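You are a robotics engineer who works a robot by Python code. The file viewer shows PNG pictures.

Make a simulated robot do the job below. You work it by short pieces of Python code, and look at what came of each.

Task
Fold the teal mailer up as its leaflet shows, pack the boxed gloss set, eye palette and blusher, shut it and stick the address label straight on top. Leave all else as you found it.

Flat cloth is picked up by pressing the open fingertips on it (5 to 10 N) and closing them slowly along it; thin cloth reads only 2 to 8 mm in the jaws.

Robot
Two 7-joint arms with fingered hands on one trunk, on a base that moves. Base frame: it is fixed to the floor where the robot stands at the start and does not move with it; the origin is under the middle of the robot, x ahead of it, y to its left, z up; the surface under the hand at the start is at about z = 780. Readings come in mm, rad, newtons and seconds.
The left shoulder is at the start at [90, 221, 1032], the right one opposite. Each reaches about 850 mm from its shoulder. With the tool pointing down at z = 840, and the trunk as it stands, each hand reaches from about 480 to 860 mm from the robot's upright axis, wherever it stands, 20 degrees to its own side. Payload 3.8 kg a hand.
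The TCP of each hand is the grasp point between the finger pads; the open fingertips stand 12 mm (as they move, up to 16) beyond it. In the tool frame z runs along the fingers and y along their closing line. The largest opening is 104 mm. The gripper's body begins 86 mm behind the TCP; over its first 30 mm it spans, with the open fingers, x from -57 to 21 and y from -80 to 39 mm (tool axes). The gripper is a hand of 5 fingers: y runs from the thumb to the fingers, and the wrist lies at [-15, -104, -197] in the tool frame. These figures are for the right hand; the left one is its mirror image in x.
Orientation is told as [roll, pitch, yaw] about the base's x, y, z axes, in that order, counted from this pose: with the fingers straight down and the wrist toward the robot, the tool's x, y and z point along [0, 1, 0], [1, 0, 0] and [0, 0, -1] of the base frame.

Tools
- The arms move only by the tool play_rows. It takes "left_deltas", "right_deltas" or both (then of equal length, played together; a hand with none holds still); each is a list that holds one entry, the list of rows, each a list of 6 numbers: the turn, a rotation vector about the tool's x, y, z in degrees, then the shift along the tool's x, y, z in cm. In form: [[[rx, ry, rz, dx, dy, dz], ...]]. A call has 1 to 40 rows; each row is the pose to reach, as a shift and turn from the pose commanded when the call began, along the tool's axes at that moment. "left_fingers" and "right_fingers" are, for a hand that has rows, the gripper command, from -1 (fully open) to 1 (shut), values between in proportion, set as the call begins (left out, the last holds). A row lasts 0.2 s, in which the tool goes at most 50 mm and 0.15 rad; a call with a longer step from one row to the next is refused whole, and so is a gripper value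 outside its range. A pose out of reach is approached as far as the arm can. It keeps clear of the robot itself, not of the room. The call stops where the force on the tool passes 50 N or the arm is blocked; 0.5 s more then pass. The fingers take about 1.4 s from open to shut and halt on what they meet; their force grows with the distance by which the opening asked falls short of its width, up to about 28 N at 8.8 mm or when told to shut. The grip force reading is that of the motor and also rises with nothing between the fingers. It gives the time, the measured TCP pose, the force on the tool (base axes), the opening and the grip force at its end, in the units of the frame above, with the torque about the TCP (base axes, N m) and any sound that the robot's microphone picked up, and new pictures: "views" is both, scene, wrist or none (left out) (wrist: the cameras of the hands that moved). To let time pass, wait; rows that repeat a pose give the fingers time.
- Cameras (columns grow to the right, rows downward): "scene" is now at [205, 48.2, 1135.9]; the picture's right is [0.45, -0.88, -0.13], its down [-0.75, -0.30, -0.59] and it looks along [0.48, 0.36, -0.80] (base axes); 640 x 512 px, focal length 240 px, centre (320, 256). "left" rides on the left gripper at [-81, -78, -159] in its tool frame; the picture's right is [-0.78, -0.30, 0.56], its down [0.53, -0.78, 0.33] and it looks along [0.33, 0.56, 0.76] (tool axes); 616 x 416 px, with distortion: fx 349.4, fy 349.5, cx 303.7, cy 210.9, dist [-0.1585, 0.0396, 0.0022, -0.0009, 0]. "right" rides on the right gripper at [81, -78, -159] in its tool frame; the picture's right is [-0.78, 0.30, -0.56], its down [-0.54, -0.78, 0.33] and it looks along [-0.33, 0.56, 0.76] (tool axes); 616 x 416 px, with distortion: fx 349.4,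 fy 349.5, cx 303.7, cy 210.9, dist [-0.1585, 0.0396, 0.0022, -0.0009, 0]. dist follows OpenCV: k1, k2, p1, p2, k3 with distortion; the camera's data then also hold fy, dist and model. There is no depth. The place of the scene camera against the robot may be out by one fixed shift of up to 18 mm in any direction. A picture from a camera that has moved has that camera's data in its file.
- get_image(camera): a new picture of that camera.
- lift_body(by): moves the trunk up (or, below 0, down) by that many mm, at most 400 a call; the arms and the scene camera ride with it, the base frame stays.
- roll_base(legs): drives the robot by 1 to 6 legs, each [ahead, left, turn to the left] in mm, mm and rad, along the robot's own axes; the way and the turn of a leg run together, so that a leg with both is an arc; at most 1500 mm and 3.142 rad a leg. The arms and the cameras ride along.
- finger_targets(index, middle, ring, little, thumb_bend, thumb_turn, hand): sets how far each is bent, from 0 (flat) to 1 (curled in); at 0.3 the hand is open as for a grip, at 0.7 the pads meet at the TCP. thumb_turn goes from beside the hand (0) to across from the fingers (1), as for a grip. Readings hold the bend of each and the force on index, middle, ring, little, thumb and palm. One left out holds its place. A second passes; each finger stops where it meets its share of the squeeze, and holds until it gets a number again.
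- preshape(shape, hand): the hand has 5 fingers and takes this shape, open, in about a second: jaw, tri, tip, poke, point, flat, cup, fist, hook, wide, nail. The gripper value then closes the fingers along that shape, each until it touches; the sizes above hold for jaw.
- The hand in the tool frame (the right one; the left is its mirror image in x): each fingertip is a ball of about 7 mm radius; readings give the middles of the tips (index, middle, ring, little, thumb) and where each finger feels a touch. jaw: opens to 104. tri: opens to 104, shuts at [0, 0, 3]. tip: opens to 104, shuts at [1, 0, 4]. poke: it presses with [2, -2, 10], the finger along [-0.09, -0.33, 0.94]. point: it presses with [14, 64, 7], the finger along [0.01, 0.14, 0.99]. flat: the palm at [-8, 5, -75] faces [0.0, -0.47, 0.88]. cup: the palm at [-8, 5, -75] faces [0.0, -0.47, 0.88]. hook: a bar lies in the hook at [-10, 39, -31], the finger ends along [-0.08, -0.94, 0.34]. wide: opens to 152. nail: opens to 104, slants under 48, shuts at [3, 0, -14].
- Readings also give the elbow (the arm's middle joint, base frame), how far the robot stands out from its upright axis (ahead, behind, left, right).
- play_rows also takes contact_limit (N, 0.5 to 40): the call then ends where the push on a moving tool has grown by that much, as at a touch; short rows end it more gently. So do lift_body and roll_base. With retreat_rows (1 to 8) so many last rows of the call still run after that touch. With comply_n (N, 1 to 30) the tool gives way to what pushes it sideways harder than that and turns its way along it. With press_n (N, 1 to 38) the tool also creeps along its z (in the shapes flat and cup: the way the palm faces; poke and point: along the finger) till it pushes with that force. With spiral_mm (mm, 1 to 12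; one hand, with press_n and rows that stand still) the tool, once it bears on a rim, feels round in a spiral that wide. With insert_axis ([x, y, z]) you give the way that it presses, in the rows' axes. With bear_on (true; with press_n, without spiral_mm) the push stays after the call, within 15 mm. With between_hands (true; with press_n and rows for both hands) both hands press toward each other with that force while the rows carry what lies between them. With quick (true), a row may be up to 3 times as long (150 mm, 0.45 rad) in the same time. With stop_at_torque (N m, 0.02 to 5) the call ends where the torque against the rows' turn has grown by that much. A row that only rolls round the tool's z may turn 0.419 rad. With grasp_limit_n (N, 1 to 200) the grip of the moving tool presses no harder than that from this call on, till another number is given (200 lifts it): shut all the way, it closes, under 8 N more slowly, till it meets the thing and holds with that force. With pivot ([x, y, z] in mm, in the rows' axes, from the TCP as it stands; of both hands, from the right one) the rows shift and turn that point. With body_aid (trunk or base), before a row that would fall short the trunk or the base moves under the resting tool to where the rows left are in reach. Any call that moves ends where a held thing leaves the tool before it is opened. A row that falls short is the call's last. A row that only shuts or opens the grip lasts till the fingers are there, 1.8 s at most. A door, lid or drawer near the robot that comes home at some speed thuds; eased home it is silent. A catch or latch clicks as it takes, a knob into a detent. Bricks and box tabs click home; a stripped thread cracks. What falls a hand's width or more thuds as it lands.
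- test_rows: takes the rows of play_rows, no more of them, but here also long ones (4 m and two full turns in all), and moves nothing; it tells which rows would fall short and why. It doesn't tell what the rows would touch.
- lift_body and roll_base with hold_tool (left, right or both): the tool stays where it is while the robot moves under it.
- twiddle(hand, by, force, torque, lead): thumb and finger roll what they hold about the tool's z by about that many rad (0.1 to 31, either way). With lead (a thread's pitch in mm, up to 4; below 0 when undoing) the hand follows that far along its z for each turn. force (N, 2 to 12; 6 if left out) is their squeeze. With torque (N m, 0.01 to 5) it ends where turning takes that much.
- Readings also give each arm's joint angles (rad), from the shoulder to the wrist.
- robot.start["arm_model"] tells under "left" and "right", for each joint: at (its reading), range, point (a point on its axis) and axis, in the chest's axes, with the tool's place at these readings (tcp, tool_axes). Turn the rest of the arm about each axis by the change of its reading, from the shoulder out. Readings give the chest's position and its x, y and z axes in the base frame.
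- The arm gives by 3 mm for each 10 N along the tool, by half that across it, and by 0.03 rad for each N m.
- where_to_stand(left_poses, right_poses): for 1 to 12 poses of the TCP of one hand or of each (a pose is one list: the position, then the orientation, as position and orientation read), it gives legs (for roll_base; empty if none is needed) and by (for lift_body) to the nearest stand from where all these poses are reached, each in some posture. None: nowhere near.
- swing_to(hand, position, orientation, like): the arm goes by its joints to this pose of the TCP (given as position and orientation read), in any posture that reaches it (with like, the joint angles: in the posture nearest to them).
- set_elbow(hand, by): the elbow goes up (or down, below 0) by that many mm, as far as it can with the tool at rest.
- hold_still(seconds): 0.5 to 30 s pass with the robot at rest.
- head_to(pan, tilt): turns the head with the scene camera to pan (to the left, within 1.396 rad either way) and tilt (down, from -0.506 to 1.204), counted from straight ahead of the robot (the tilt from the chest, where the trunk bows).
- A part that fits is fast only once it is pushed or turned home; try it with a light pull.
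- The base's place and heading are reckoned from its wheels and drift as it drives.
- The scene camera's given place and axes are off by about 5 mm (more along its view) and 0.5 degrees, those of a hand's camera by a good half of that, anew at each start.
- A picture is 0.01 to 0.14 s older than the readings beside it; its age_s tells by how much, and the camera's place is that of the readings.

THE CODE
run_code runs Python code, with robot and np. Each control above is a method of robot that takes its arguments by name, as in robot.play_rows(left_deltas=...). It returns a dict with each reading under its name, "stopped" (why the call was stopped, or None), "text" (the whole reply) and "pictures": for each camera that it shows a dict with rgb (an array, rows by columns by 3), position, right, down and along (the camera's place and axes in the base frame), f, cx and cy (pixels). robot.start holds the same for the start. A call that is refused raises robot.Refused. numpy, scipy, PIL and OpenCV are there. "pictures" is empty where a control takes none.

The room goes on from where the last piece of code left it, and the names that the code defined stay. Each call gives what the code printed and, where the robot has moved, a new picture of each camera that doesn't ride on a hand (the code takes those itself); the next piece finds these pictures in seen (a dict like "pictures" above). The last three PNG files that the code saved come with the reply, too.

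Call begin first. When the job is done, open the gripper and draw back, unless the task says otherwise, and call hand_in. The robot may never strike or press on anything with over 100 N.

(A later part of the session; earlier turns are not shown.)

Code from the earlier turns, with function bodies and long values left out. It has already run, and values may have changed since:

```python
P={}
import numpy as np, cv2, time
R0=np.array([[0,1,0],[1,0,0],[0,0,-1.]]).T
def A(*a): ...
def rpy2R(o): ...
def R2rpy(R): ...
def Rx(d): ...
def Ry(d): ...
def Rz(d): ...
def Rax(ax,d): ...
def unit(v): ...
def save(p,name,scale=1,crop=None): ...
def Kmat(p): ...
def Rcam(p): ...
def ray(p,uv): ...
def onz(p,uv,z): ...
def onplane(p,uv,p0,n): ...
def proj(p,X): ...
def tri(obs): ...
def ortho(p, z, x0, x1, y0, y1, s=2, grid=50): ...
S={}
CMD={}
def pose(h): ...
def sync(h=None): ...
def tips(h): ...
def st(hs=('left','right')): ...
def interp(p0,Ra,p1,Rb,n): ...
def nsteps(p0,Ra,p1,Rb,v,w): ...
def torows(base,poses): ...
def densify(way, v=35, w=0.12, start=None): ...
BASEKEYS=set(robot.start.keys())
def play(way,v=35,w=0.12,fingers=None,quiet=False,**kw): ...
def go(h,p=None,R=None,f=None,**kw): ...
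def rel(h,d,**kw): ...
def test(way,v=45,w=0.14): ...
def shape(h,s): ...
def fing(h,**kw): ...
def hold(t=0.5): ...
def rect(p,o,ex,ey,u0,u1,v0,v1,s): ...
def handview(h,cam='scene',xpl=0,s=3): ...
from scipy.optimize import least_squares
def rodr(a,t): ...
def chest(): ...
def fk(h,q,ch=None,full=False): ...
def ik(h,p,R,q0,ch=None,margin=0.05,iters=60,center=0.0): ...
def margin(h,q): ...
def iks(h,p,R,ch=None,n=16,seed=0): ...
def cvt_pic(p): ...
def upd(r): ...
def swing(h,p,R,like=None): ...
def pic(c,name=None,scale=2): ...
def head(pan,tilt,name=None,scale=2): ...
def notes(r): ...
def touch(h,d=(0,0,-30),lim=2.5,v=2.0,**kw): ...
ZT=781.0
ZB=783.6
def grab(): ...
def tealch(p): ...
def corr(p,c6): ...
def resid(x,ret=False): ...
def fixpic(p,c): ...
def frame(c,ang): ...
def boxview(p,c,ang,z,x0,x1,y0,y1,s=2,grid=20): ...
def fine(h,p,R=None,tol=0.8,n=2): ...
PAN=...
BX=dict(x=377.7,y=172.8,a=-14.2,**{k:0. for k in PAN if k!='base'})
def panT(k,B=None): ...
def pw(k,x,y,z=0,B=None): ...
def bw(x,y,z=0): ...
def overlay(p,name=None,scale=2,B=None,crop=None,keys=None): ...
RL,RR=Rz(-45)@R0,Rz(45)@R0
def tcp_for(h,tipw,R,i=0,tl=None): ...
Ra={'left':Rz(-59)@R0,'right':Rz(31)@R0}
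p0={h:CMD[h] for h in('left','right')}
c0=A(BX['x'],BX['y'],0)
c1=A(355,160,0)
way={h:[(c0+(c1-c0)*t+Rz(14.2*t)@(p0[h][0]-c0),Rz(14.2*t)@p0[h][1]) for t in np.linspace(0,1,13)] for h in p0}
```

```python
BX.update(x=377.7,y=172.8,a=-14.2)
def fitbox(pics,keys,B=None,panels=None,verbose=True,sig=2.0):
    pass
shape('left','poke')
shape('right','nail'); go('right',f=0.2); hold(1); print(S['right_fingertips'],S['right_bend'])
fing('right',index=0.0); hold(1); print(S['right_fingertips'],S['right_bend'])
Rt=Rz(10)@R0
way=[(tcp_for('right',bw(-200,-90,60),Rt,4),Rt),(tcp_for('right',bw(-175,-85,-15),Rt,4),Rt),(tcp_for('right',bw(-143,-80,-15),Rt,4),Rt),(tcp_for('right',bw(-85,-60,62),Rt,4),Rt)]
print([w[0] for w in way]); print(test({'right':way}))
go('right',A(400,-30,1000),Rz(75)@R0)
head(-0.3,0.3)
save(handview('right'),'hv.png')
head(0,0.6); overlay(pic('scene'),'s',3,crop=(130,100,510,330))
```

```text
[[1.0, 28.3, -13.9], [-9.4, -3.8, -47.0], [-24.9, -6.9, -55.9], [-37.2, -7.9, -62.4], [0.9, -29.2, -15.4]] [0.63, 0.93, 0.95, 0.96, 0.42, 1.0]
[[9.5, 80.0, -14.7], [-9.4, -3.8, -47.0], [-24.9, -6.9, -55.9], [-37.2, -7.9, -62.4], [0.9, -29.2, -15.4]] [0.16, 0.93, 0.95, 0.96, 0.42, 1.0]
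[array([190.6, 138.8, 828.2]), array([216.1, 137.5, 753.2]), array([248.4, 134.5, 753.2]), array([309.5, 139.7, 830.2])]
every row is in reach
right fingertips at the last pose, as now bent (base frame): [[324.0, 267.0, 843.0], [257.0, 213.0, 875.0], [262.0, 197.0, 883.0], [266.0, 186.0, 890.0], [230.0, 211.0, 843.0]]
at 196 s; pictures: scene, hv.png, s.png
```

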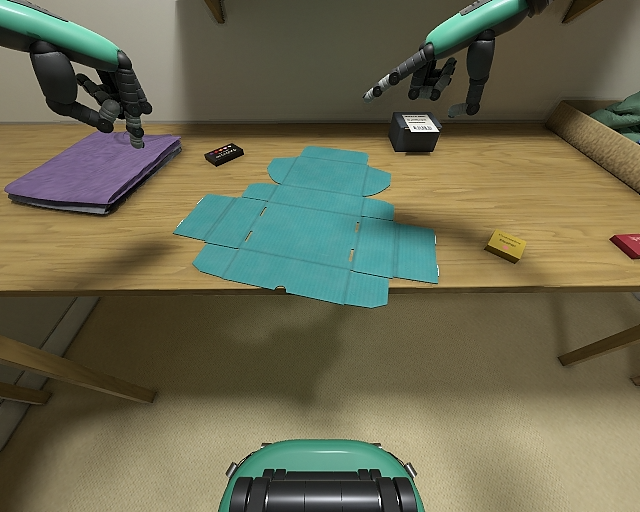

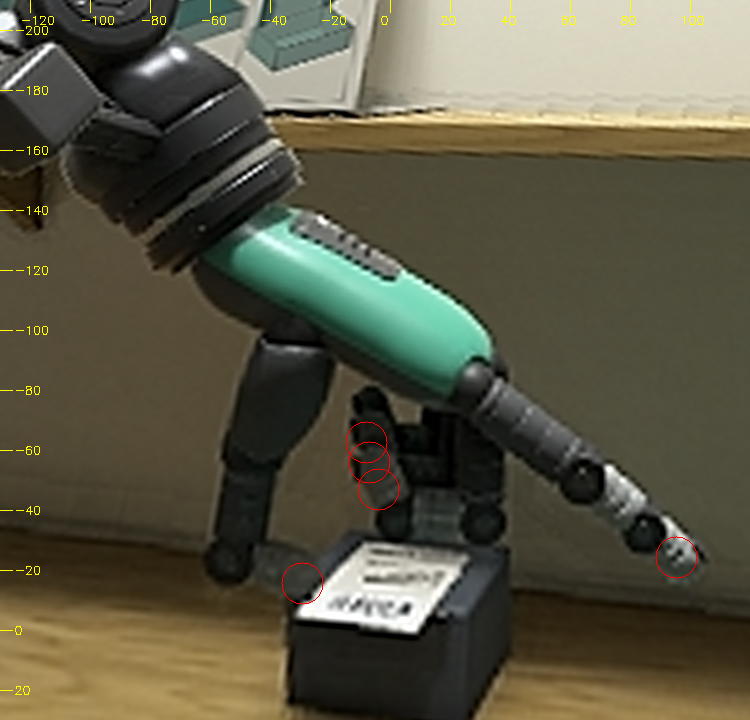

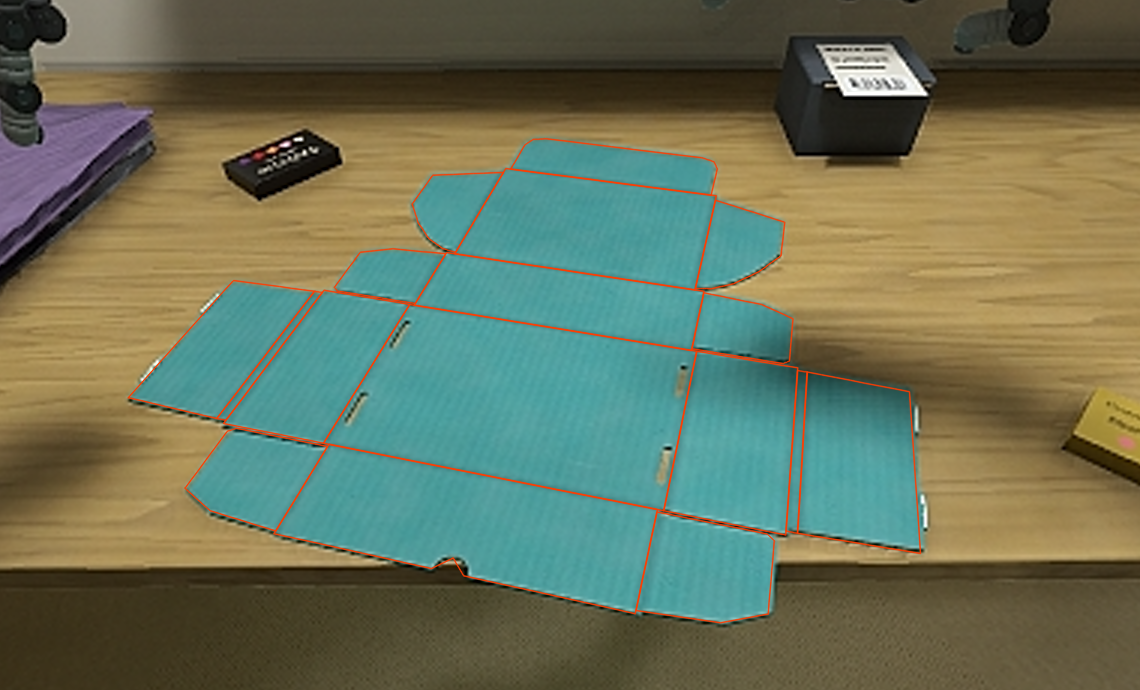

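```python
def BR(yaw,pitch=0,roll=0): return Rz(BX['a']+yaw)@Ry(pitch)@Rx(roll)@R0
def mf(h):
    hold(0.5); return np.array(S[h+'_mean force'])
fing('right',index=0.0,middle=0.0,ring=0.0,little=0.0); shape('left','jaw'); go('left',f=-1); hold(1)
print(S['right_fingertips'],S['left_fingertips'])
RLh=BR(-80,-1.2)
play({'left':[(bw(15,60,80),RLh),(bw(15,60,20),RLh)]}); fine('left',bw(15,60,20),RLh)
touch('left',(0,0,-20),lim=4); rel('left',(0,0,-2)); print(mf('left')); st('left')
Rt=BR(12,-15)
TH_=np.array(S['right_fingertips'][4])
way=[(tcp_for('right',bw(-180,-85,80),Rt,4),Rt),(tcp_for('right',bw(-178,-85,-13),Rt,4),Rt),(tcp_for('right',bw(-143,-80,-13),Rt,4),Rt)]
print(test({'right':way}))
```

```text
[[12.0, 95.5, -24.1], [-10.5, 90.1, -9.3], [-31.5, 82.2, -13.9], [-49.8, 65.2, -29.9], [0.9, -29.2, -15.4]] [[-6.3, 55.1, 4.4], [10.8, 59.1, 3.1], [27.1, 59.9, -0.5], [43.0, 56.8, -18.8], [-0.2, -59.2, 2.5]]
  >> left_touch: [-, [10.5, 62.0, 11.4], -, -, [1.1, -60.1, 7.7]]
  >> left_touch: [-, [9.3, 61.9, 11.3], -, -, [-0.7, -60.2, 8.3]]
  >> left_touch: [-, [9.2, 62.5, 10.7], -, -, [-0.3, -60.0, 8.0]]
[0.1 0.2 3.9]
L p [407.8 228.1 792.6] rpy [ -0.1  -1.7 -94.4] F [-0.4  1.7  3.6] op 95.7 ff [0.0, 2.5, 0.1, 0.0, 1.5, 0.0] q [1.47, 0.58, -1.06, 1.28, 1.76, -1.4, -1.06] elb [144.7 494.4 943.7]
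every row is in reach
right fingertips at the last pose, as now bent (base frame): [[285.0, 229.0, 813.0], [301.0, 209.0, 810.0], [298.0, 187.0, 813.0], [279.0, 161.0, 819.0], [173.0, 189.0, 772.0]]
at 207 s; pictures: scene
```

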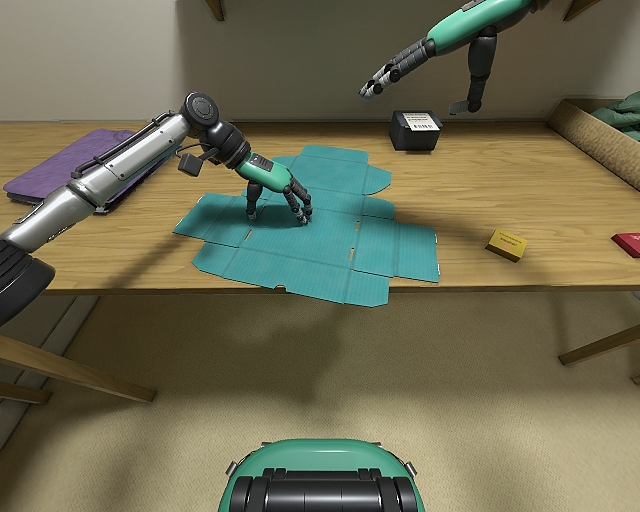

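```python
rel('left',(0,0,-2.5)); print(mf('left'))
play({'right':way[:1]}); fine('right',*way[0])
play({'right':way[1:]},v=12); st('right'); print(mf('right'),mf('left'))
def crop_scene(name,scale=3,crop=(130,80,510,330),ov=False):
    p=pic('scene',name,0)
    if ov: overlay(p,name,scale,crop=crop)
    else: save(p,name+'.png',scale,crop)
    return p
def onpanel(k,x,y,off,**ang):
    B=dict(BX); B.update(ang); return pw(k,x,y,off,B)
for a in [10,20,30,45,60]:
    go('right',tcp_for('right',onpanel('front',-141,-80,-10,front=a),Rt,4),Rt,v=6); print(a,mf('right'),S['left_mean force'],S['right_finger forces'])
BX['front']=60
crop_scene('s',ov=True); pic('left','w')
```

```text
>> left_touch: [-, [9.6, 60.6, 10.7], -, -, [-3.2, -62.7, 7.9]]
  >> left_touch: [-, [10.0, 61.2, 11.9], -, -, [-4.0, -63.0, 8.0]]
[-0.5  1.4  8.3]
  >> left_touch: [-, [9.0, 62.1, 11.1], -, -, [-3.8, -62.5, 8.4]]
  >> left_touch: [-, [10.6, 61.9, 10.5], -, -, [-2.6, -62.7, 8.5]]
  >> left_touch: [-, [9.4, 62.5, 11.4], -, -, [-4.2, -63.3, 8.4]]
  >> left_touch: [-, [10.4, 61.8, 12.1], -, -, [-2.6, -61.3, 7.5]]
R p [252.4 127.6 763.7] rpy [ -0.5 -15.1  -1.8] F [-0.6 -0.4 -0.3] op 110.7 ff [0.0, 0.1, 0.0, 0.0, 0.0, 0.0] q [1.78, 0.48, -1.87, 2.31, 0.44, -1.71, 1.93] elb [ 165.9 -197.3  999.5]
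  >> left_touch: [-, [8.9, 61.7, 12.1], -, -, [-3.3, -63.1, 8.5]]
  >> left_touch: [-, [10.0, 61.6, 11.5], -, -, [-3.4, -62.3, 8.0]]
[-0.1  0.  -0.1] [0.3 0.9 7.3]
  >> left_touch: [-, [9.0, 61.5, 11.5], -, -, [-4.5, -63.7, 8.3]] | right_touch: [-, -, -, -, [0.3, -27.7, -20.8]]
  >> left_touch: [-, [9.0, 62.1, 11.2], -, -, [-4.3, -63.6, 8.0]] | right_touch: [-, -, -, -, [-0.2, -28.0, -20.6]]
10 [-0.6 -0.2 -2.4] [0.4 0.3 7.8] [0.1, 0.1, 0.0, 0.0, 2.3, 0.1]
  >> left_touch: [-, [7.5, 61.6, 11.7], -, -, [-4.7, -63.3, 7.3]] | right_touch: [-, -, -, -, [0.7, -27.2, -19.7]]
  >> left_touch: [-, [6.5, 61.6, 12.3], -, -, [-4.1, -63.6, 8.4]] | right_touch: [-, -, -, -, [1.2, -27.0, -18.8]]
20 [ 0.2  0.3 -3.5] [-0.1  0.6 11.1] [0.0, 0.0, 0.1, 0.0, 3.6, 0.0]
  >> left_touch: [-, [6.4, 61.3, 10.8], -, -, [-4.4, -64.2, 8.3]] | right_touch: [-, -, -, -, [1.7, -26.7, -19.1]]
  >> left_touch: [-, [6.9, 61.3, 12.2], -, -, [-3.7, -64.2, 7.8]] | right_touch: [-, -, -, -, [-0.4, -26.6, -19.8]]
30 [-0.6 -0.3 -4. ] [ 0.7  0.2 12.9] [0.0, 0.1, 0.0, 0.1, 4.2, 0.1]
  >> left_touch: [-, [6.2, 62.4, 9.9], -, -, [-4.5, -63.8, 8.2]] | right_touch: [-, -, -, -, [-0.1, -27.4, -18.0]]
  >> left_touch: [-, [7.3, 61.7, 11.0], -, -, [-3.9, -63.2, 7.2]] | right_touch: [-, -, -, -, [-1.1, -27.6, -17.9]]
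45 [-2.9 -0.8 -4.1] [ 1.9  0.6 14.2] [0.0, 0.0, 0.1, 0.1, 4.9, 0.0]
  >> left_touch: [-, [5.2, 62.1, 10.6], -, -, [-4.0, -63.6, 7.7]] | right_touch: [-, -, -, -, [-0.3, -26.0, -17.1]]
  >> left_touch: [-, [6.7, 62.6, 10.5], -, -, [-3.6, -63.0, 8.1]] | right_touch: [-, -, -, -, [0.3, -26.2, -16.1]]
60 [-3.9 -1.9 -3.2] [ 1.8  0.4 11.9] [0.0, 0.1, 0.1, 0.1, 4.5, 0.1]
at 228 s; pictures: scene, s.png, w.png
```

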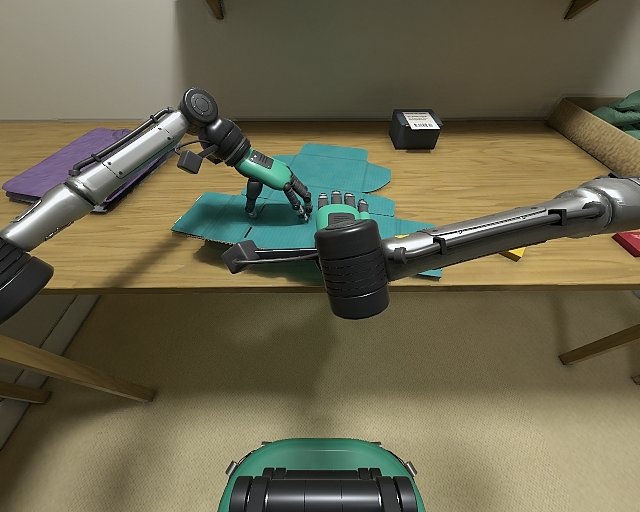

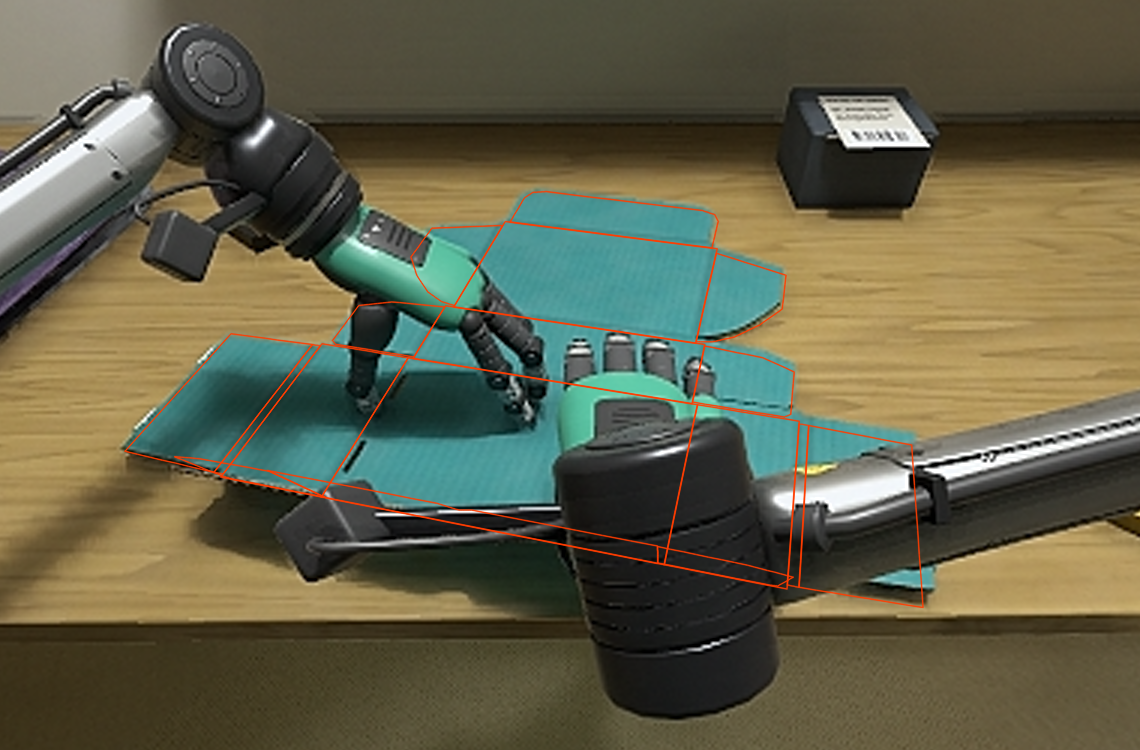

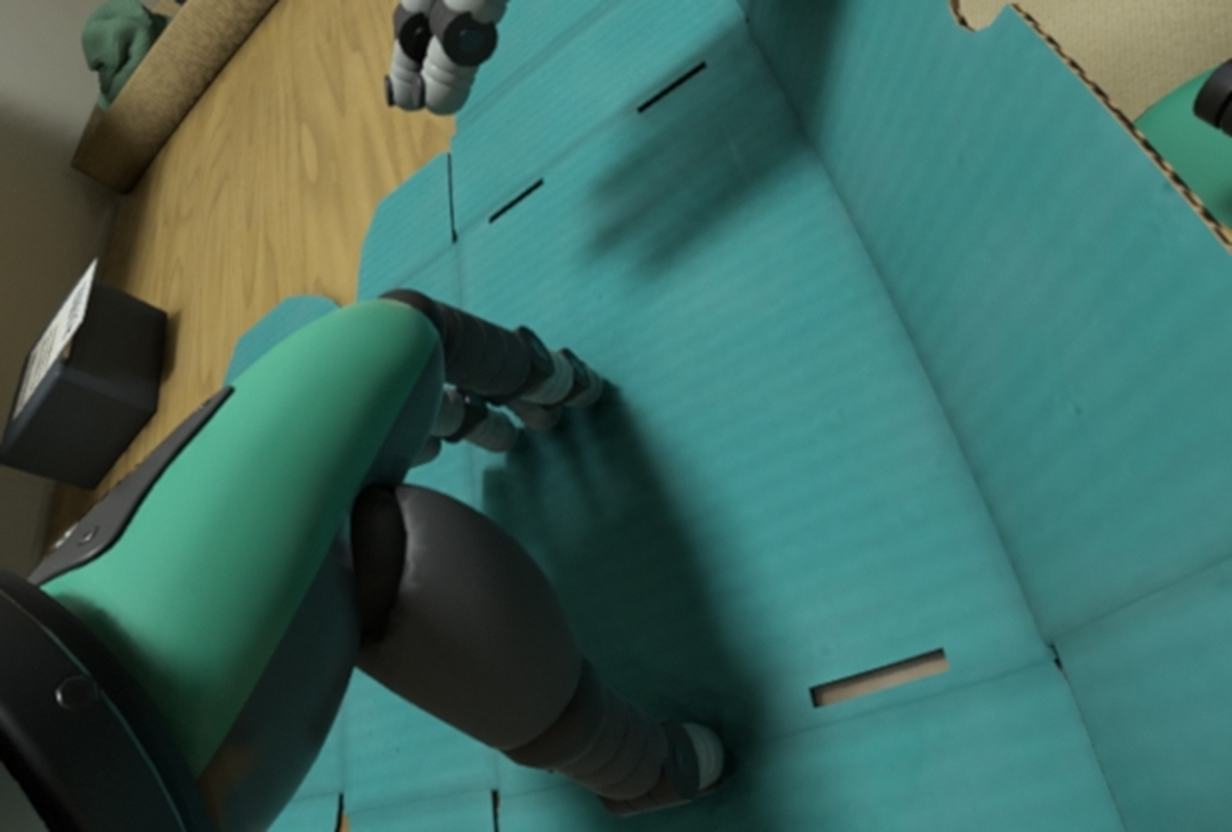

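```python
def notes(r):
    t=r.get('text','')
    ex=[l for l in t.split('\n') if l.split(':')[0] not in BASEKEYS and 'mean force' not in l and 'joints allow a turn' not in l and not l.startswith('stopped') and '_touch:' not in l]
    ex=[l for l in ex if l.strip() and not l.startswith('at ')]
    if ex: print('  >>',' | '.join(ex)[:900])
def tch(h): return S['last'].get(h+'_touch')
for a in [50,40,30,20,10,0]:
    go('right',tcp_for('right',onpanel('front',-141,-80,-10,front=a),Rt,4),Rt,v=6); print(a,mf('right'),S['left_mean force'],S['right_finger forces'])
go('right',tcp_for('right',bw(-178,-85,-11),Rt,4),Rt,v=12)
go('right',tcp_for('right',bw(-178,-95,90),Rt,4),Rt)
go('right',A(300,-60,950),Rz(45)@R0)
BX['front']=20
crop_scene('s',ov=True); overlay(pic('right','wr',0),'w')
```

```text
50 [-0.3 -0.  -2.1] [ 1.3 -0.5  7.7] [0.1, 0.1, 0.0, 0.1, 1.9, 0.0]
40 [-0.1  0.1 -1.2] [0.8 0.8 7.9] [0.0, 0.0, 0.0, 0.0, 1.0, 0.0]
30 [-0.1  0.2  0.1] [0.7 0.7 8. ] [0.0, 0.0, 0.0, 0.1, 0.0, 0.0]
20 [-0.1 -0.  -0.4] [0.6 1.1 8.1] [0.0, 0.0, 0.0, 0.0, 0.0, 0.0]
10 [-0.   0.2 -0.2] [0.7 1.2 8. ] [0.0, 0.0, 0.0, 0.0, 0.0, 0.0]
0 [-0.1  0.2  0.3] [0.8 0.9 8.3] [0.0, 0.0, 0.0, 0.0, 0.0, 0.0]
  >> right hand out of reach, approached as far as the arm can: row 1 (row 1: joint 4 at its end (1 is at the shoulder); short by 10.0 mm and 0.035 rad)
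  !! right off by 201.2 mm 0.788 rad
at 245 s; pictures: scene, s.png, w.png
```

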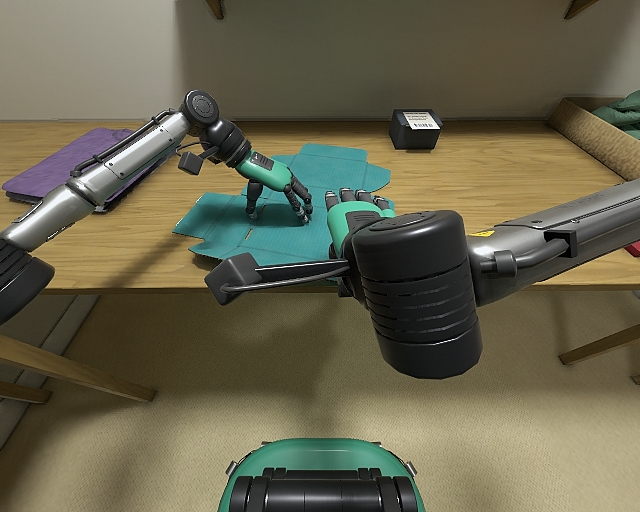

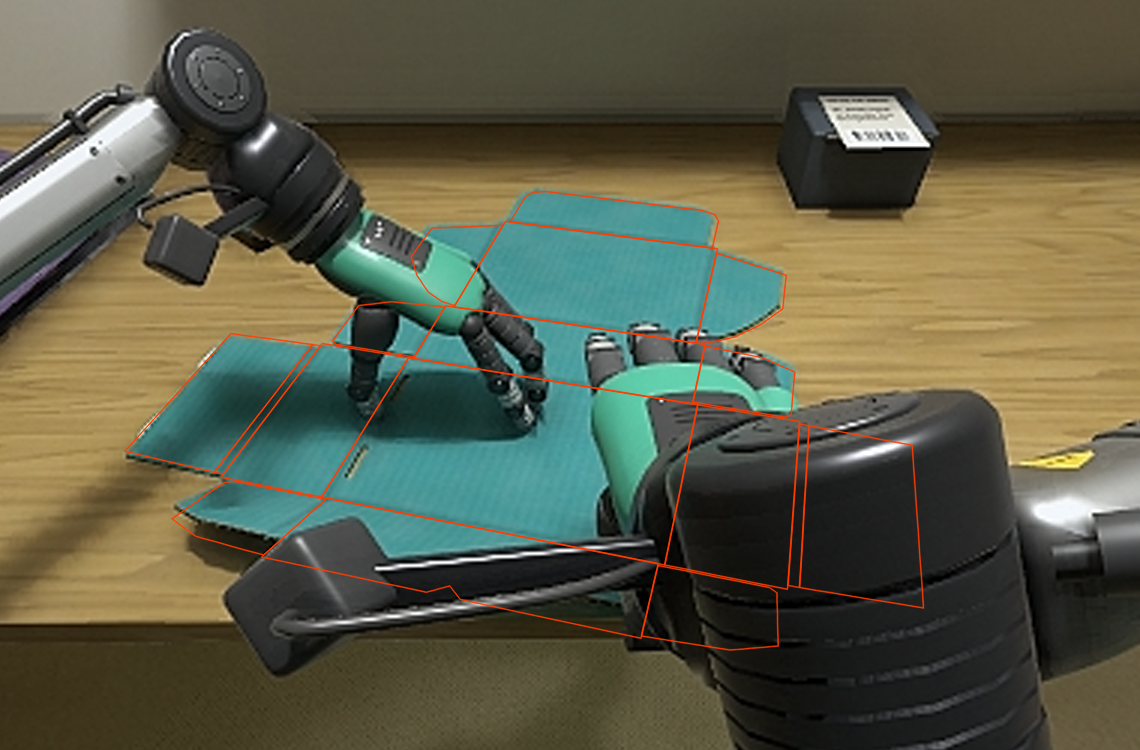

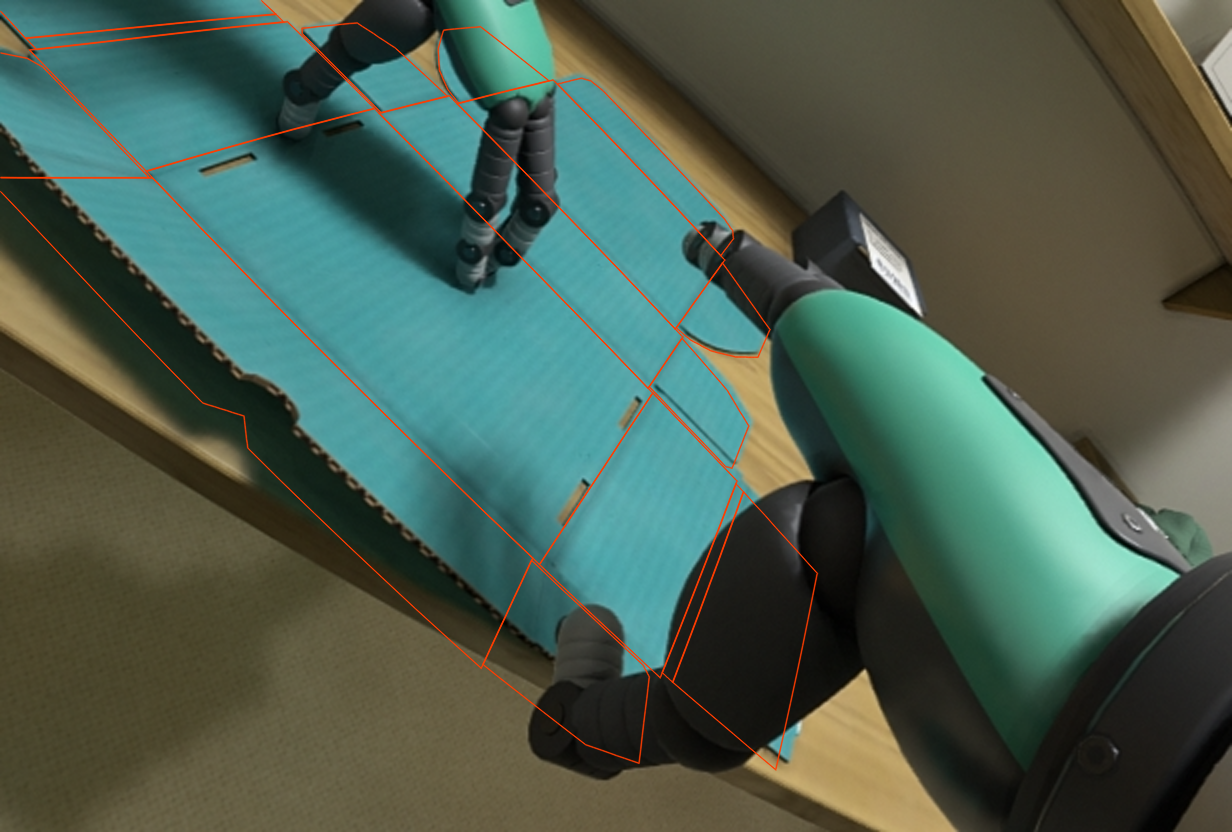

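```python
st('right')
w=[(A(290,90,900),Rz(15)@Ry(-8)@R0),(A(330,-40,940),Rz(45)@R0)]
print(test({'right':w}))
play({'right':w}); st('right')
def fitpts(obs,free,B=None,apply=True,prior=None):
    B0=dict(B or BX)
    def f(x):
        Bq=dict(B0); Bq.update(zip(free,x)); r=[]
        for p,k,xy,uv in obs:
            r+=list(proj(p,pw(k,xy[0],xy[1],xy[2] if len(xy)>2 else 0,Bq))-np.array(uv,float))
        return np.r_[r,(x-x0)*0.003]
    x0=np.array([B0.get(k,0.) for k in free],float); s=least_squares(f,x0,loss='soft_l1')
    print({k:round(float(v),1) for k,v in zip(free,s.x)},'res',np.round(s.fun[:-len(free)],1))
    if apply: BX.update({k:float(v) for k,v in zip(free,s.x)})
    return s.x
BX['front']=36
crop_scene('s',ov=True); overlay(pic('right','wr',0),'w')
```

```text
R p [221.4 109.2 874.5] rpy [ -0.9 -13.6   1.9] F [-0.2  0.4  0.4] op 111.0 ff [0.1, 0.0, 0.0, 0.1, 0.0, 0.1] q [2.0, 0.6, -1.62, 2.51, 0.82, -1.76, 1.81] elb [ 153.6 -229.1 1061.3]
every row is in reach
right fingertips at the last pose, as now bent (base frame): [[363.0, 145.0, 964.0], [388.0, 142.0, 959.0], [403.0, 125.0, 964.0], [411.0, 96.0, 976.0], [314.0, 30.0, 955.0]]
R p [330.6 -40.2 941.5] rpy [ 0.2 -0.2 44.9] F [-0.5 -0.9  0.1] op 111.0 ff [0.0, 0.0, 0.0, 0.1, 0.0, 0.1] q [1.97, 1.16, -1.38, 1.99, 1.7, -1.17, 0.06] elb [  36.1 -345.2 1052.2]
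at 250 s; pictures: scene, s.png, w.png
```

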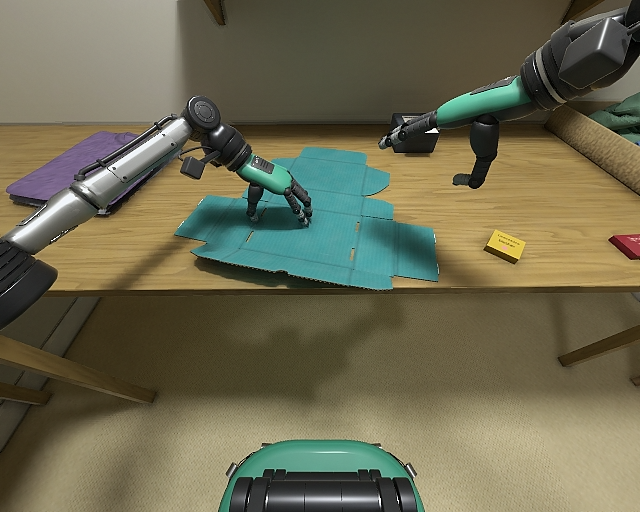

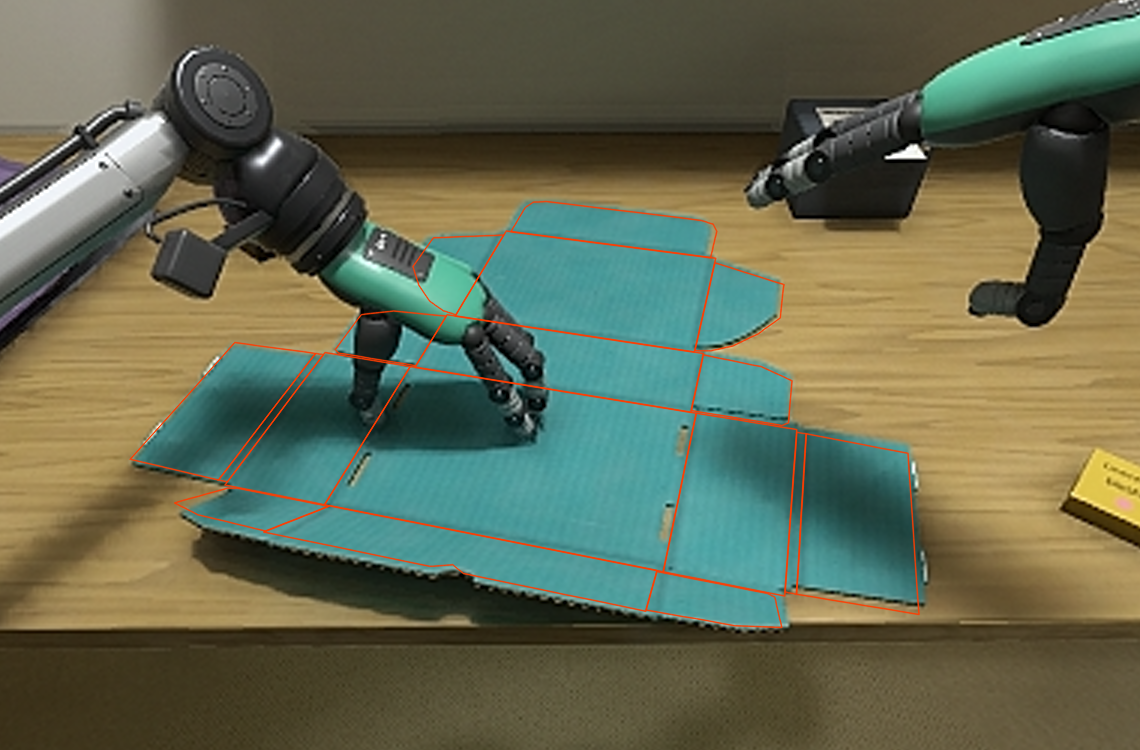

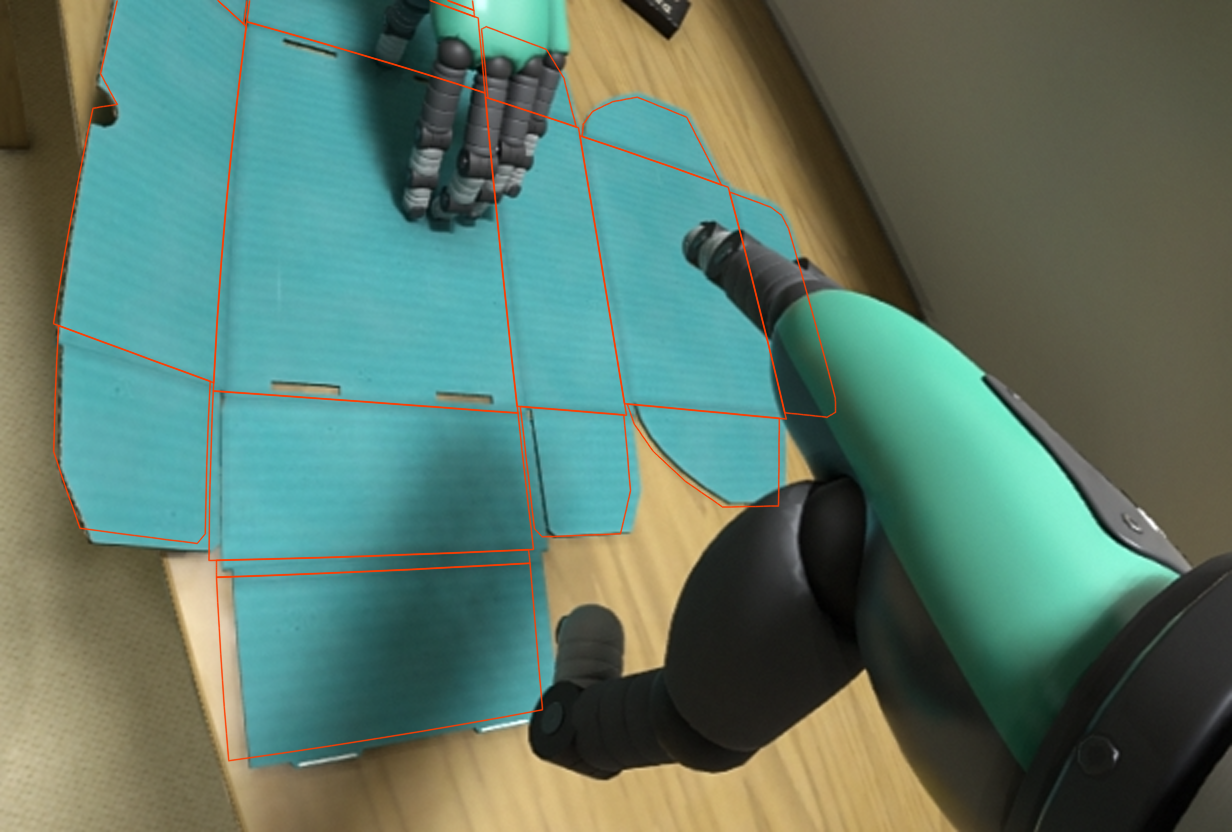

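```python
ps,pr=P['s'],P['wr']
def sc(u,v,s=3,c=(130,80)): return ((u+.5)/s-.5+c[0],(v+.5)/s-.5+c[1])
def wc(u,v,s=2): return ((u+.5)/s-.5,(v+.5)/s-.5)
fitpts([(pr,'iR',(-71,-271.5),wc(249,768)),(pr,'sR',(77,-192),wc(546,550)),(pr,'sR',(-77,-192),wc(223,570)),(ps,'iL',(-71,271.5),sc(131,461)),(ps,'iR',(-71,-271.5),sc(925,602)),(ps,'iL',(71,271.5),sc(234,343)),(pr,'feR',(-134,-185.5),wc(92,543)),(pr,'front',(-152,-112.5),wc(64,341))],['x','y','a','front'])
lib6=r'''
MCP=np.array([[9,29,-79],[-10,30,-81],[-27,27,-83],[-43,20,-86.]]); FL=[(46,26,15),(50,29,18),(48,28,17),(43,25,15)]
def finger_chain(i,tip,dip=0.7):
    m=MCP[i]; L=FL[i]; d=np.array(tip[1:])-m[1:]; r=np.linalg.norm(d)
    bs=np.linspace(0,2.0,81); E=np.c_[L[0]+L[1]*np.cos(bs)+L[2]*np.cos(bs*(1+dip)),L[1]*np.sin(bs)+L[2]*np.sin(bs*(1+dip))]
    j=np.argmin(np.abs(np.linalg.norm(E,axis=1)-r)); b=bs[j]; a=np.arctan2(d[1],d[0])-np.arctan2(E[j,1],E[j,0])
    p1=m[1:]+L[0]*A(np.cos(a),np.sin(a)); p2=p1+L[1]*A(np.cos(a+b),np.sin(a+b))
    return [m,np.r_[m[0]+(tip[0]-m[0])*.5,p1],np.r_[m[0]+(tip[0]-m[0])*.8,p2],np.array(tip,float)]
def thumb_chain(t):
    t=np.array(t,float); b=A(5,-27,-90)
    if abs(t[0])<8 and -22<t[2]<-10 and t[1]<0: return [b,A(2,-44+(t[1]+29)*.5,-48),t+A(0,-22,-4),t]
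    if abs(t[0])<8 and t[2]>-10:
        u=np.clip((t[1]+59)/57,-.4,1.4); return [b,A(2,-43+16*u,-47+5*u),t+A(0,6-16*u,-18+2*u),t]
    d=t-b; L=np.linalg.norm(d); n=A(0,-.5,.85); n=n-d*(n@d)/L**2; n=unit(n); bul=np.sqrt(max(100**2-L**2,0))*.42
    return [b,b+d*.35+n*bul*.9,b+d*.75+n*bul*.8,t]
def hand_spheres(h,ft=None):
    ft=np.array(S[h+'_fingertips'] if ft is None else ft,float).copy()
    if h=='left': ft[:,0]*=-1
    out=[]
    def cap(a,b,r0,r1,name):
        a=np.array(a,float); b=np.array(b,float); n=max(2,int(np.linalg.norm(b-a)/(0.6*min(r0,r1)))+1)
        for t in np.linspace(0,1,n): out.append((*(a+(b-a)*t),r0+(r1-r0)*t,name))
    for i,nm in enumerate(['idx','mid','ring','lit']):
        c=finger_chain(i,ft[i]); cap(c[0],c[1],8.5,8.5,nm+'1'); cap(c[1],c[2],8,7.5,nm+'2'); cap(c[2],c[3],7,7,nm+'3')
        cap([MCP[i][0]*.7-5,-50,-120],MCP[i]+A(0,-8,-5),15,12,'palm')
    c=thumb_chain(ft[4]); cap(c[0],c[1],14,12,'th1'); cap(c[1],c[2],9,8.5,'th2'); cap(c[2],c[3],8,7,'th3')
    cap([-15,-66,-146],[-15,-104,-197],38,42,'wrist'); cap([90,-90,-176],[90,-92,-178],27,27,'cam'); cap([15,-78,-160],[80,-88,-175],10,10,'cam')
    C=np.array([o[:3] for o in out]); 
    if h=='left': C[:,0]*=-1
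    return C,np.array([o[3] for o in out]),np.array([o[4] for o in out])
def poly_dist(Q,poly):
    V=np.array(poly,float); W=np.roll(V,-1,0); d=np.full(len(Q),1e9); ins=np.zeros(len(Q),bool)
    for a,b in zip(V,W):
        e=b-a; t=np.clip((Q-a)@e/(e@e),0,1); d=np.minimum(d,np.linalg.norm(Q-a-t[:,None]*e,axis=1))
        if a[1]!=b[1]: ins^=((a[1]>Q[:,1])!=(b[1]>Q[:,1]))&(Q[:,0]<(b[0]-a[0])*(Q[:,1]-a[1])/(b[1]-a[1])+a[0])
    return np.where(ins,0,d)
def world_sph(h,p,R,ft=None):
    C,r,n=hand_spheres(h,ft); return p+C@R.T,r,n
def clear(h,p,R,ft=None,B=None,other=None,lim=8,skip=()):
    C,r,n=world_sph(h,p,R,ft); res=[]
    for k in PAN:
        if k in skip: continue
        Rk,t=panT(k,B); L=(C-t)@Rk; d=np.hypot(poly_dist(L[:,:2],PAN[k][3]),L[:,2]+1.3)-1.3-r
        for nm in np.unique(n[d<lim]): res.append((round(float(d[n==nm].min()),1),nm,k))
    d=np.hypot(np.maximum(238-C[:,0],0),np.maximum(C[:,2]-ZT,0))-r
    for nm in np.unique(n[d<lim]): res.append((round(float(d[n==nm].min()),1),nm,'table'))
    if other is not None:
        C2,r2,n2=other; D=np.linalg.norm(C[:,None]-C2[None],axis=2)-r[:,None]-r2[None]; i,j=np.unravel_index(D.argmin(),D.shape)
        if D[i,j]<lim+25: res.append((round(float(D[i,j]),1),n[i],'other:'+n2[j]))
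    return ' '.join('%s/%s:%.0f'%(b,c,a) for a,b,c in sorted(res)[:9])
def cur_sph(h): return world_sph(h,*pose(h))
def draw3(items,B=None,name='plan',c=None,s=1.1,W=520):
    c=A(BX['x']+20,BX['y'],ZB+110) if c is None else c; views=[(A(0,-1,0),A(-1,0,0)),(A(0,-1,0),A(0,0,-1)),(A(1,0,0),A(0,0,-1))]; ims=[]
    for ex,ey in views:
        im=np.full((W,W+100,3),255,np.uint8); f=lambda X:np.round(np.c_[(np.atleast_2d(X)-c)@ex*s+W/2+50,(np.atleast_2d(X)-c)@ey*s+W/2]).astype(np.int32)
        for (C,r,n),col in zip(items,[(200,80,80),(80,80,200),(80,160,80),(160,160,40)]*3):
            for q,rr in zip(f(C),r): cv2.circle(im,tuple(int(v) for v in q),int(rr*s),col,1)
        for k in PAN:
            R,t=panT(k,B); cv2.polylines(im,[f(np.array([[x,y,0] for x,y in PAN[k][3]])@R.T+t)],True,(0,130,130),2)
        ims.append(im)
    im=np.hstack(ims)
    if name: save(im,name+'.png')
    return im
def Bw(**k):
    B=dict(BX); B.update(k); return B
def reach(h,poses,q=None,ch=None):
    q=np.array(S[h+'_joint angles'] if q is None else q); out=[]
    for p,R in poses:
        q,e,er=ik(h,np.array(p,float),R,q,ch,center=0.15); out.append('%.2f%s'%(margin(h,q),'' if e<1.5 and er<.02 else '(X%.0f)'%e))
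    return ' '.join(out),np.round(q,2).tolist()
FTS={'jaw':[[6,59,3],[-11,59,4],[-28,60,0],[-43,57,-19],[0,-59,2]],
 'shut':[[5.9,3.9,3.7],[-9.9,2.4,2.9],[-27.6,3.5,.2],[-42.7,5.9,-12.1],[-1.5,-1,.5]],
 'poke':[[2.7,-1.2,3.4],[-8.8,-4.3,-46.5],[-24.9,-7,-54.9],[-36.8,-8,-60.9],[6.1,-2.7,-40.3]],
 'point':[[14,63,.4],[-10.6,-7,-57.5],[-25.4,-10.3,-62.3],[-37.9,-10.1,-67.2],[18.5,31,-27.2]],
 'flat':[[10.4,95.5,-24.5],[-11.1,105.8,-20],[-32.3,97.5,-24.3],[-54.4,72.9,-31.7],[39.4,57.4,-47.5]],
 'thook':[[12,95.5,-24],[-11,105,-20],[-32,97,-24],[-52,72,-31],[.9,-29.2,-15.4]],
 'thookc':[[5.7,-6.4,-56],[-9.9,-7,-56],[-25.3,-9.9,-60],[-36.4,-10.1,-65],[.9,-29.2,-15.4]],
 'nail':[[1,28.3,-13.9],[-9.4,-3.8,-47],[-24.9,-6.9,-55.9],[-37.2,-7.9,-62.4],[.9,-29.2,-15.4]]}
def FT_(h,s):
    f=np.array(FTS[s],float)
    if h=='left': f[:,0]*=-1
    return f
'''
open('lib6.py','w').write(lib6); exec(lib6)
p=pic('scene'); im=cv2.resize(p['rgb'],None,fx=2.2,fy=2.2,interpolation=cv2.INTER_CUBIC)
for h in('left','right'):
    C,r,n=cur_sph(h)
    for c_,rr in zip(C,r):
        uv=(proj(p,c_)+.5)*2.2; d=(c_-p['position'])@p['along']; cv2.circle(im,(int(uv[0]),int(uv[1])),int(rr*240*2.2/d),(255,0,0),1)
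save(im[:700],'s.png')
# plan: left holds, right thumb pushes
Rl=BR(-85,-1.2); Lh=world_sph('left',bw(38,0,10),Rl,FT_('left','jaw'))
print(reach('left',[(bw(38,0,10),Rl)]))
ps_=[]
for a in [32,50,70,90,110,130]:
    Rt=BR(30,-15-15*(a-32)/98); tp=tcp_for('right',onpanel('front',-141,-55,-10,front=a),Rt,tl=FTS['thookc'][4]); ps_.append((tp,Rt))
    print(a,clear('right',tp,Rt,FTS['thookc'],Bw(front=a),Lh),'|',clear('left',bw(38,0,10),Rl,FT_('left','jaw'),Bw(front=a),skip=('base','back')))
print(reach('right',ps_))
draw3([Lh,world_sph('right',tp,Rt,FTS['thookc'])],Bw(front=130));
```

```text
{'x': 379.7, 'y': 169.4, 'a': -13.1, 'front': 33.7} res [ 0.2 -0.1 -1.   0.5  0.7 -0.2  0.6  0.3 -0.1  0.9  0.2  0.3  1.1  0.  -1.5 -0.4]
('0.61', [1.52, 0.38, -1.11, 1.11, 1.73, -1.39, -1.09])
32 th3/front:0 th2/front:5 th1/front:8 | th3/table:2 mid3/table:3 idx3/table:4 ring3/table:7
50 th3/front:0 | th3/table:2 mid3/table:3 idx3/table:4 ring3/table:7
70 th3/front:0 | th3/table:2 mid3/table:3 idx3/table:4 ring3/table:7
90 th3/front:0 | th3/table:2 mid3/table:3 idx3/table:4 ring3/table:7
110 th3/front:0 | th3/table:2 mid3/table:3 idx3/table:4 ring3/table:7
130 th3/front:0 mid1/other:palm:24 | th3/table:2 mid3/table:3 idx3/table:4 ring3/table:7
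('0.19 0.18 0.19 0.21 0.25 0.30', [1.34, 0.7, -1.32, 2.21, 0.11, -1.24, 1.25])
at 252 s; pictures: s.png, plan.png
```

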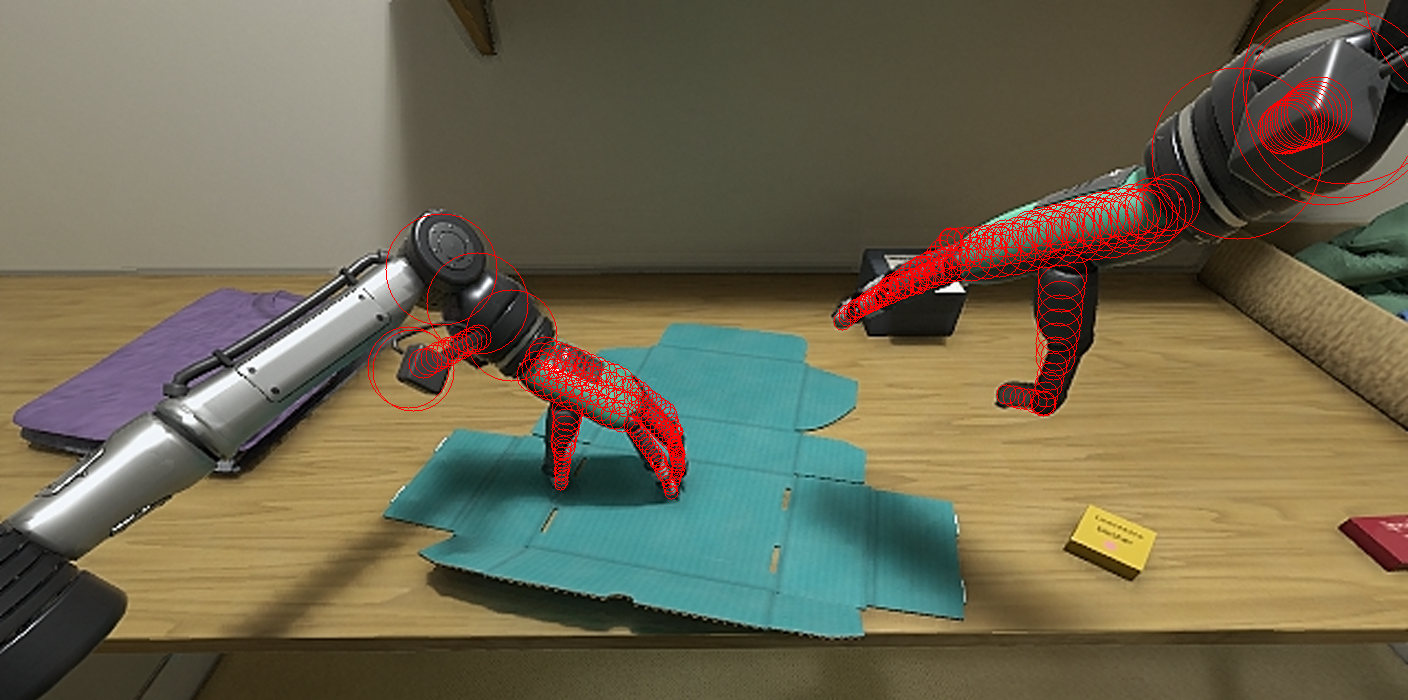

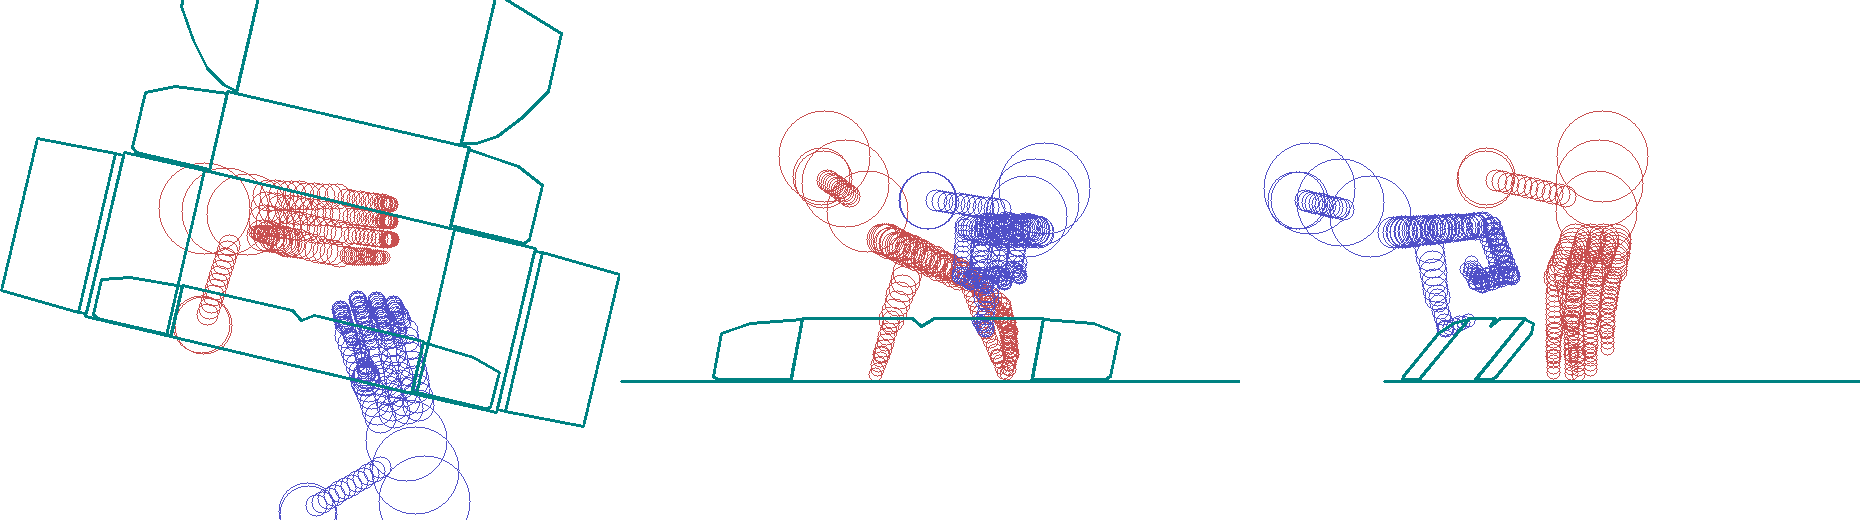

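```python
def holddown(h,p,R,force=12,up=60):
    p=np.array(p,float)
    pm,Rm=pose(h)
    if np.linalg.norm(S[h+'_wrist_force'])>2 or pm[2]<p[2]+20: sync(h); rel(h,(0,0,25),v=15)
    go(h,p+A(0,0,14),R); fine(h,p+A(0,0,14),R)
    touch(h,(0,0,-25),lim=3.5)
    for i in range(4):
        F=mf(h)[2]
        if F>force-1.5: break
        CMDp,CMDR=CMD[h]; go(h,CMDp+A(0,0,-min(3.5,(force-F)*0.5)),CMDR,v=2)
    print(h,'holds',mf(h),S[h+'_finger forces'])
fing('right',index=1,middle=1,ring=1,little=1); hold(1); print(S['right_fingertips'])
Rl=BR(-85,-1.2); Lh=world_sph('left',bw(14,5,10),Rl)
ps_=[]
for a in [25,35,50,60,70,80,90,100,110,118,125]:
    Rt=BR(30,-15-25*max(a-32,0)/93); tp=tcp_for('right',onpanel('front',-140,-58,-10,front=a),Rt,4); ps_.append((tp,Rt))
    print(a,clear('right',tp,Rt,None,Bw(front=max(a,33)),Lh))
print(reach('right',ps_))
pre=[(ps_[0][0]+Rz(BX['a'])@A(-25,-10,70),ps_[0][1]),(ps_[0][0]+Rz(BX['a'])@A(-25,-10,0),ps_[0][1])]
print(test({'right':pre+ps_}))
holddown('left',bw(14,5,9),Rl,13)
```

```text
[[6.1, -4.3, -10.6], [-10.4, -4.7, -6.4], [-25.2, -9.2, -13.3], [-37.1, -5.3, -21.6], [1.5, -28.5, -15.3]]
25 mid3/front:-8 idx3/front:-7 ring3/front:-7 idx2/front:-2 mid2/front:1 lit3/front:5 th1/front:6 ring2/front:6 th2/front:8
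35 idx3/front:-4 mid3/front:-3 th3/front:0 ring3/front:3 th2/front:5 th1/front:7 idx2/front:8
50 idx3/front:-0 th3/front:0 mid3/front:4
60 th3/front:0 idx3/front:2 mid3/front:8
70 th3/front:0 idx3/front:2
80 th3/front:0 idx3/front:2
90 th3/front:0 idx3/front:1
100 idx3/front:-1 th3/front:0
110 idx3/front:-3 th3/front:0 mid3/front:7 ring3/front:7 mid2/other:idx1:26
118 idx3/front:-2 th3/front:0 mid3/front:5 ring3/front:6 mid2/other:idx1:19
125 idx3/front:-1 th3/front:0 mid3/front:5 ring3/front:6 th2/front:6 mid2/other:idx1:14
('0.18 0.17 0.15 0.15 0.15 0.15 0.17 0.18 0.20 0.22 0.24', [0.99, 0.67, -1.12, 2.28, -0.21, -1.16, 1.15])
every row is in reach
right fingertips at the last pose, as now bent (base frame): [[270.0, 212.0, 855.0], [275.0, 198.0, 851.0], [277.0, 184.0, 853.0], [284.0, 176.0, 862.0], [270.0, 208.0, 838.0]]
  !! left off by 3.7 mm 0.005 rad
  !! left off by 7.4 mm 0.004 rad
left holds [ 0.4  0.3 13.4] [0.1, 7.4, 0.0, 0.0, 5.7, 0.1]
at 268 s; pictures: scene
```

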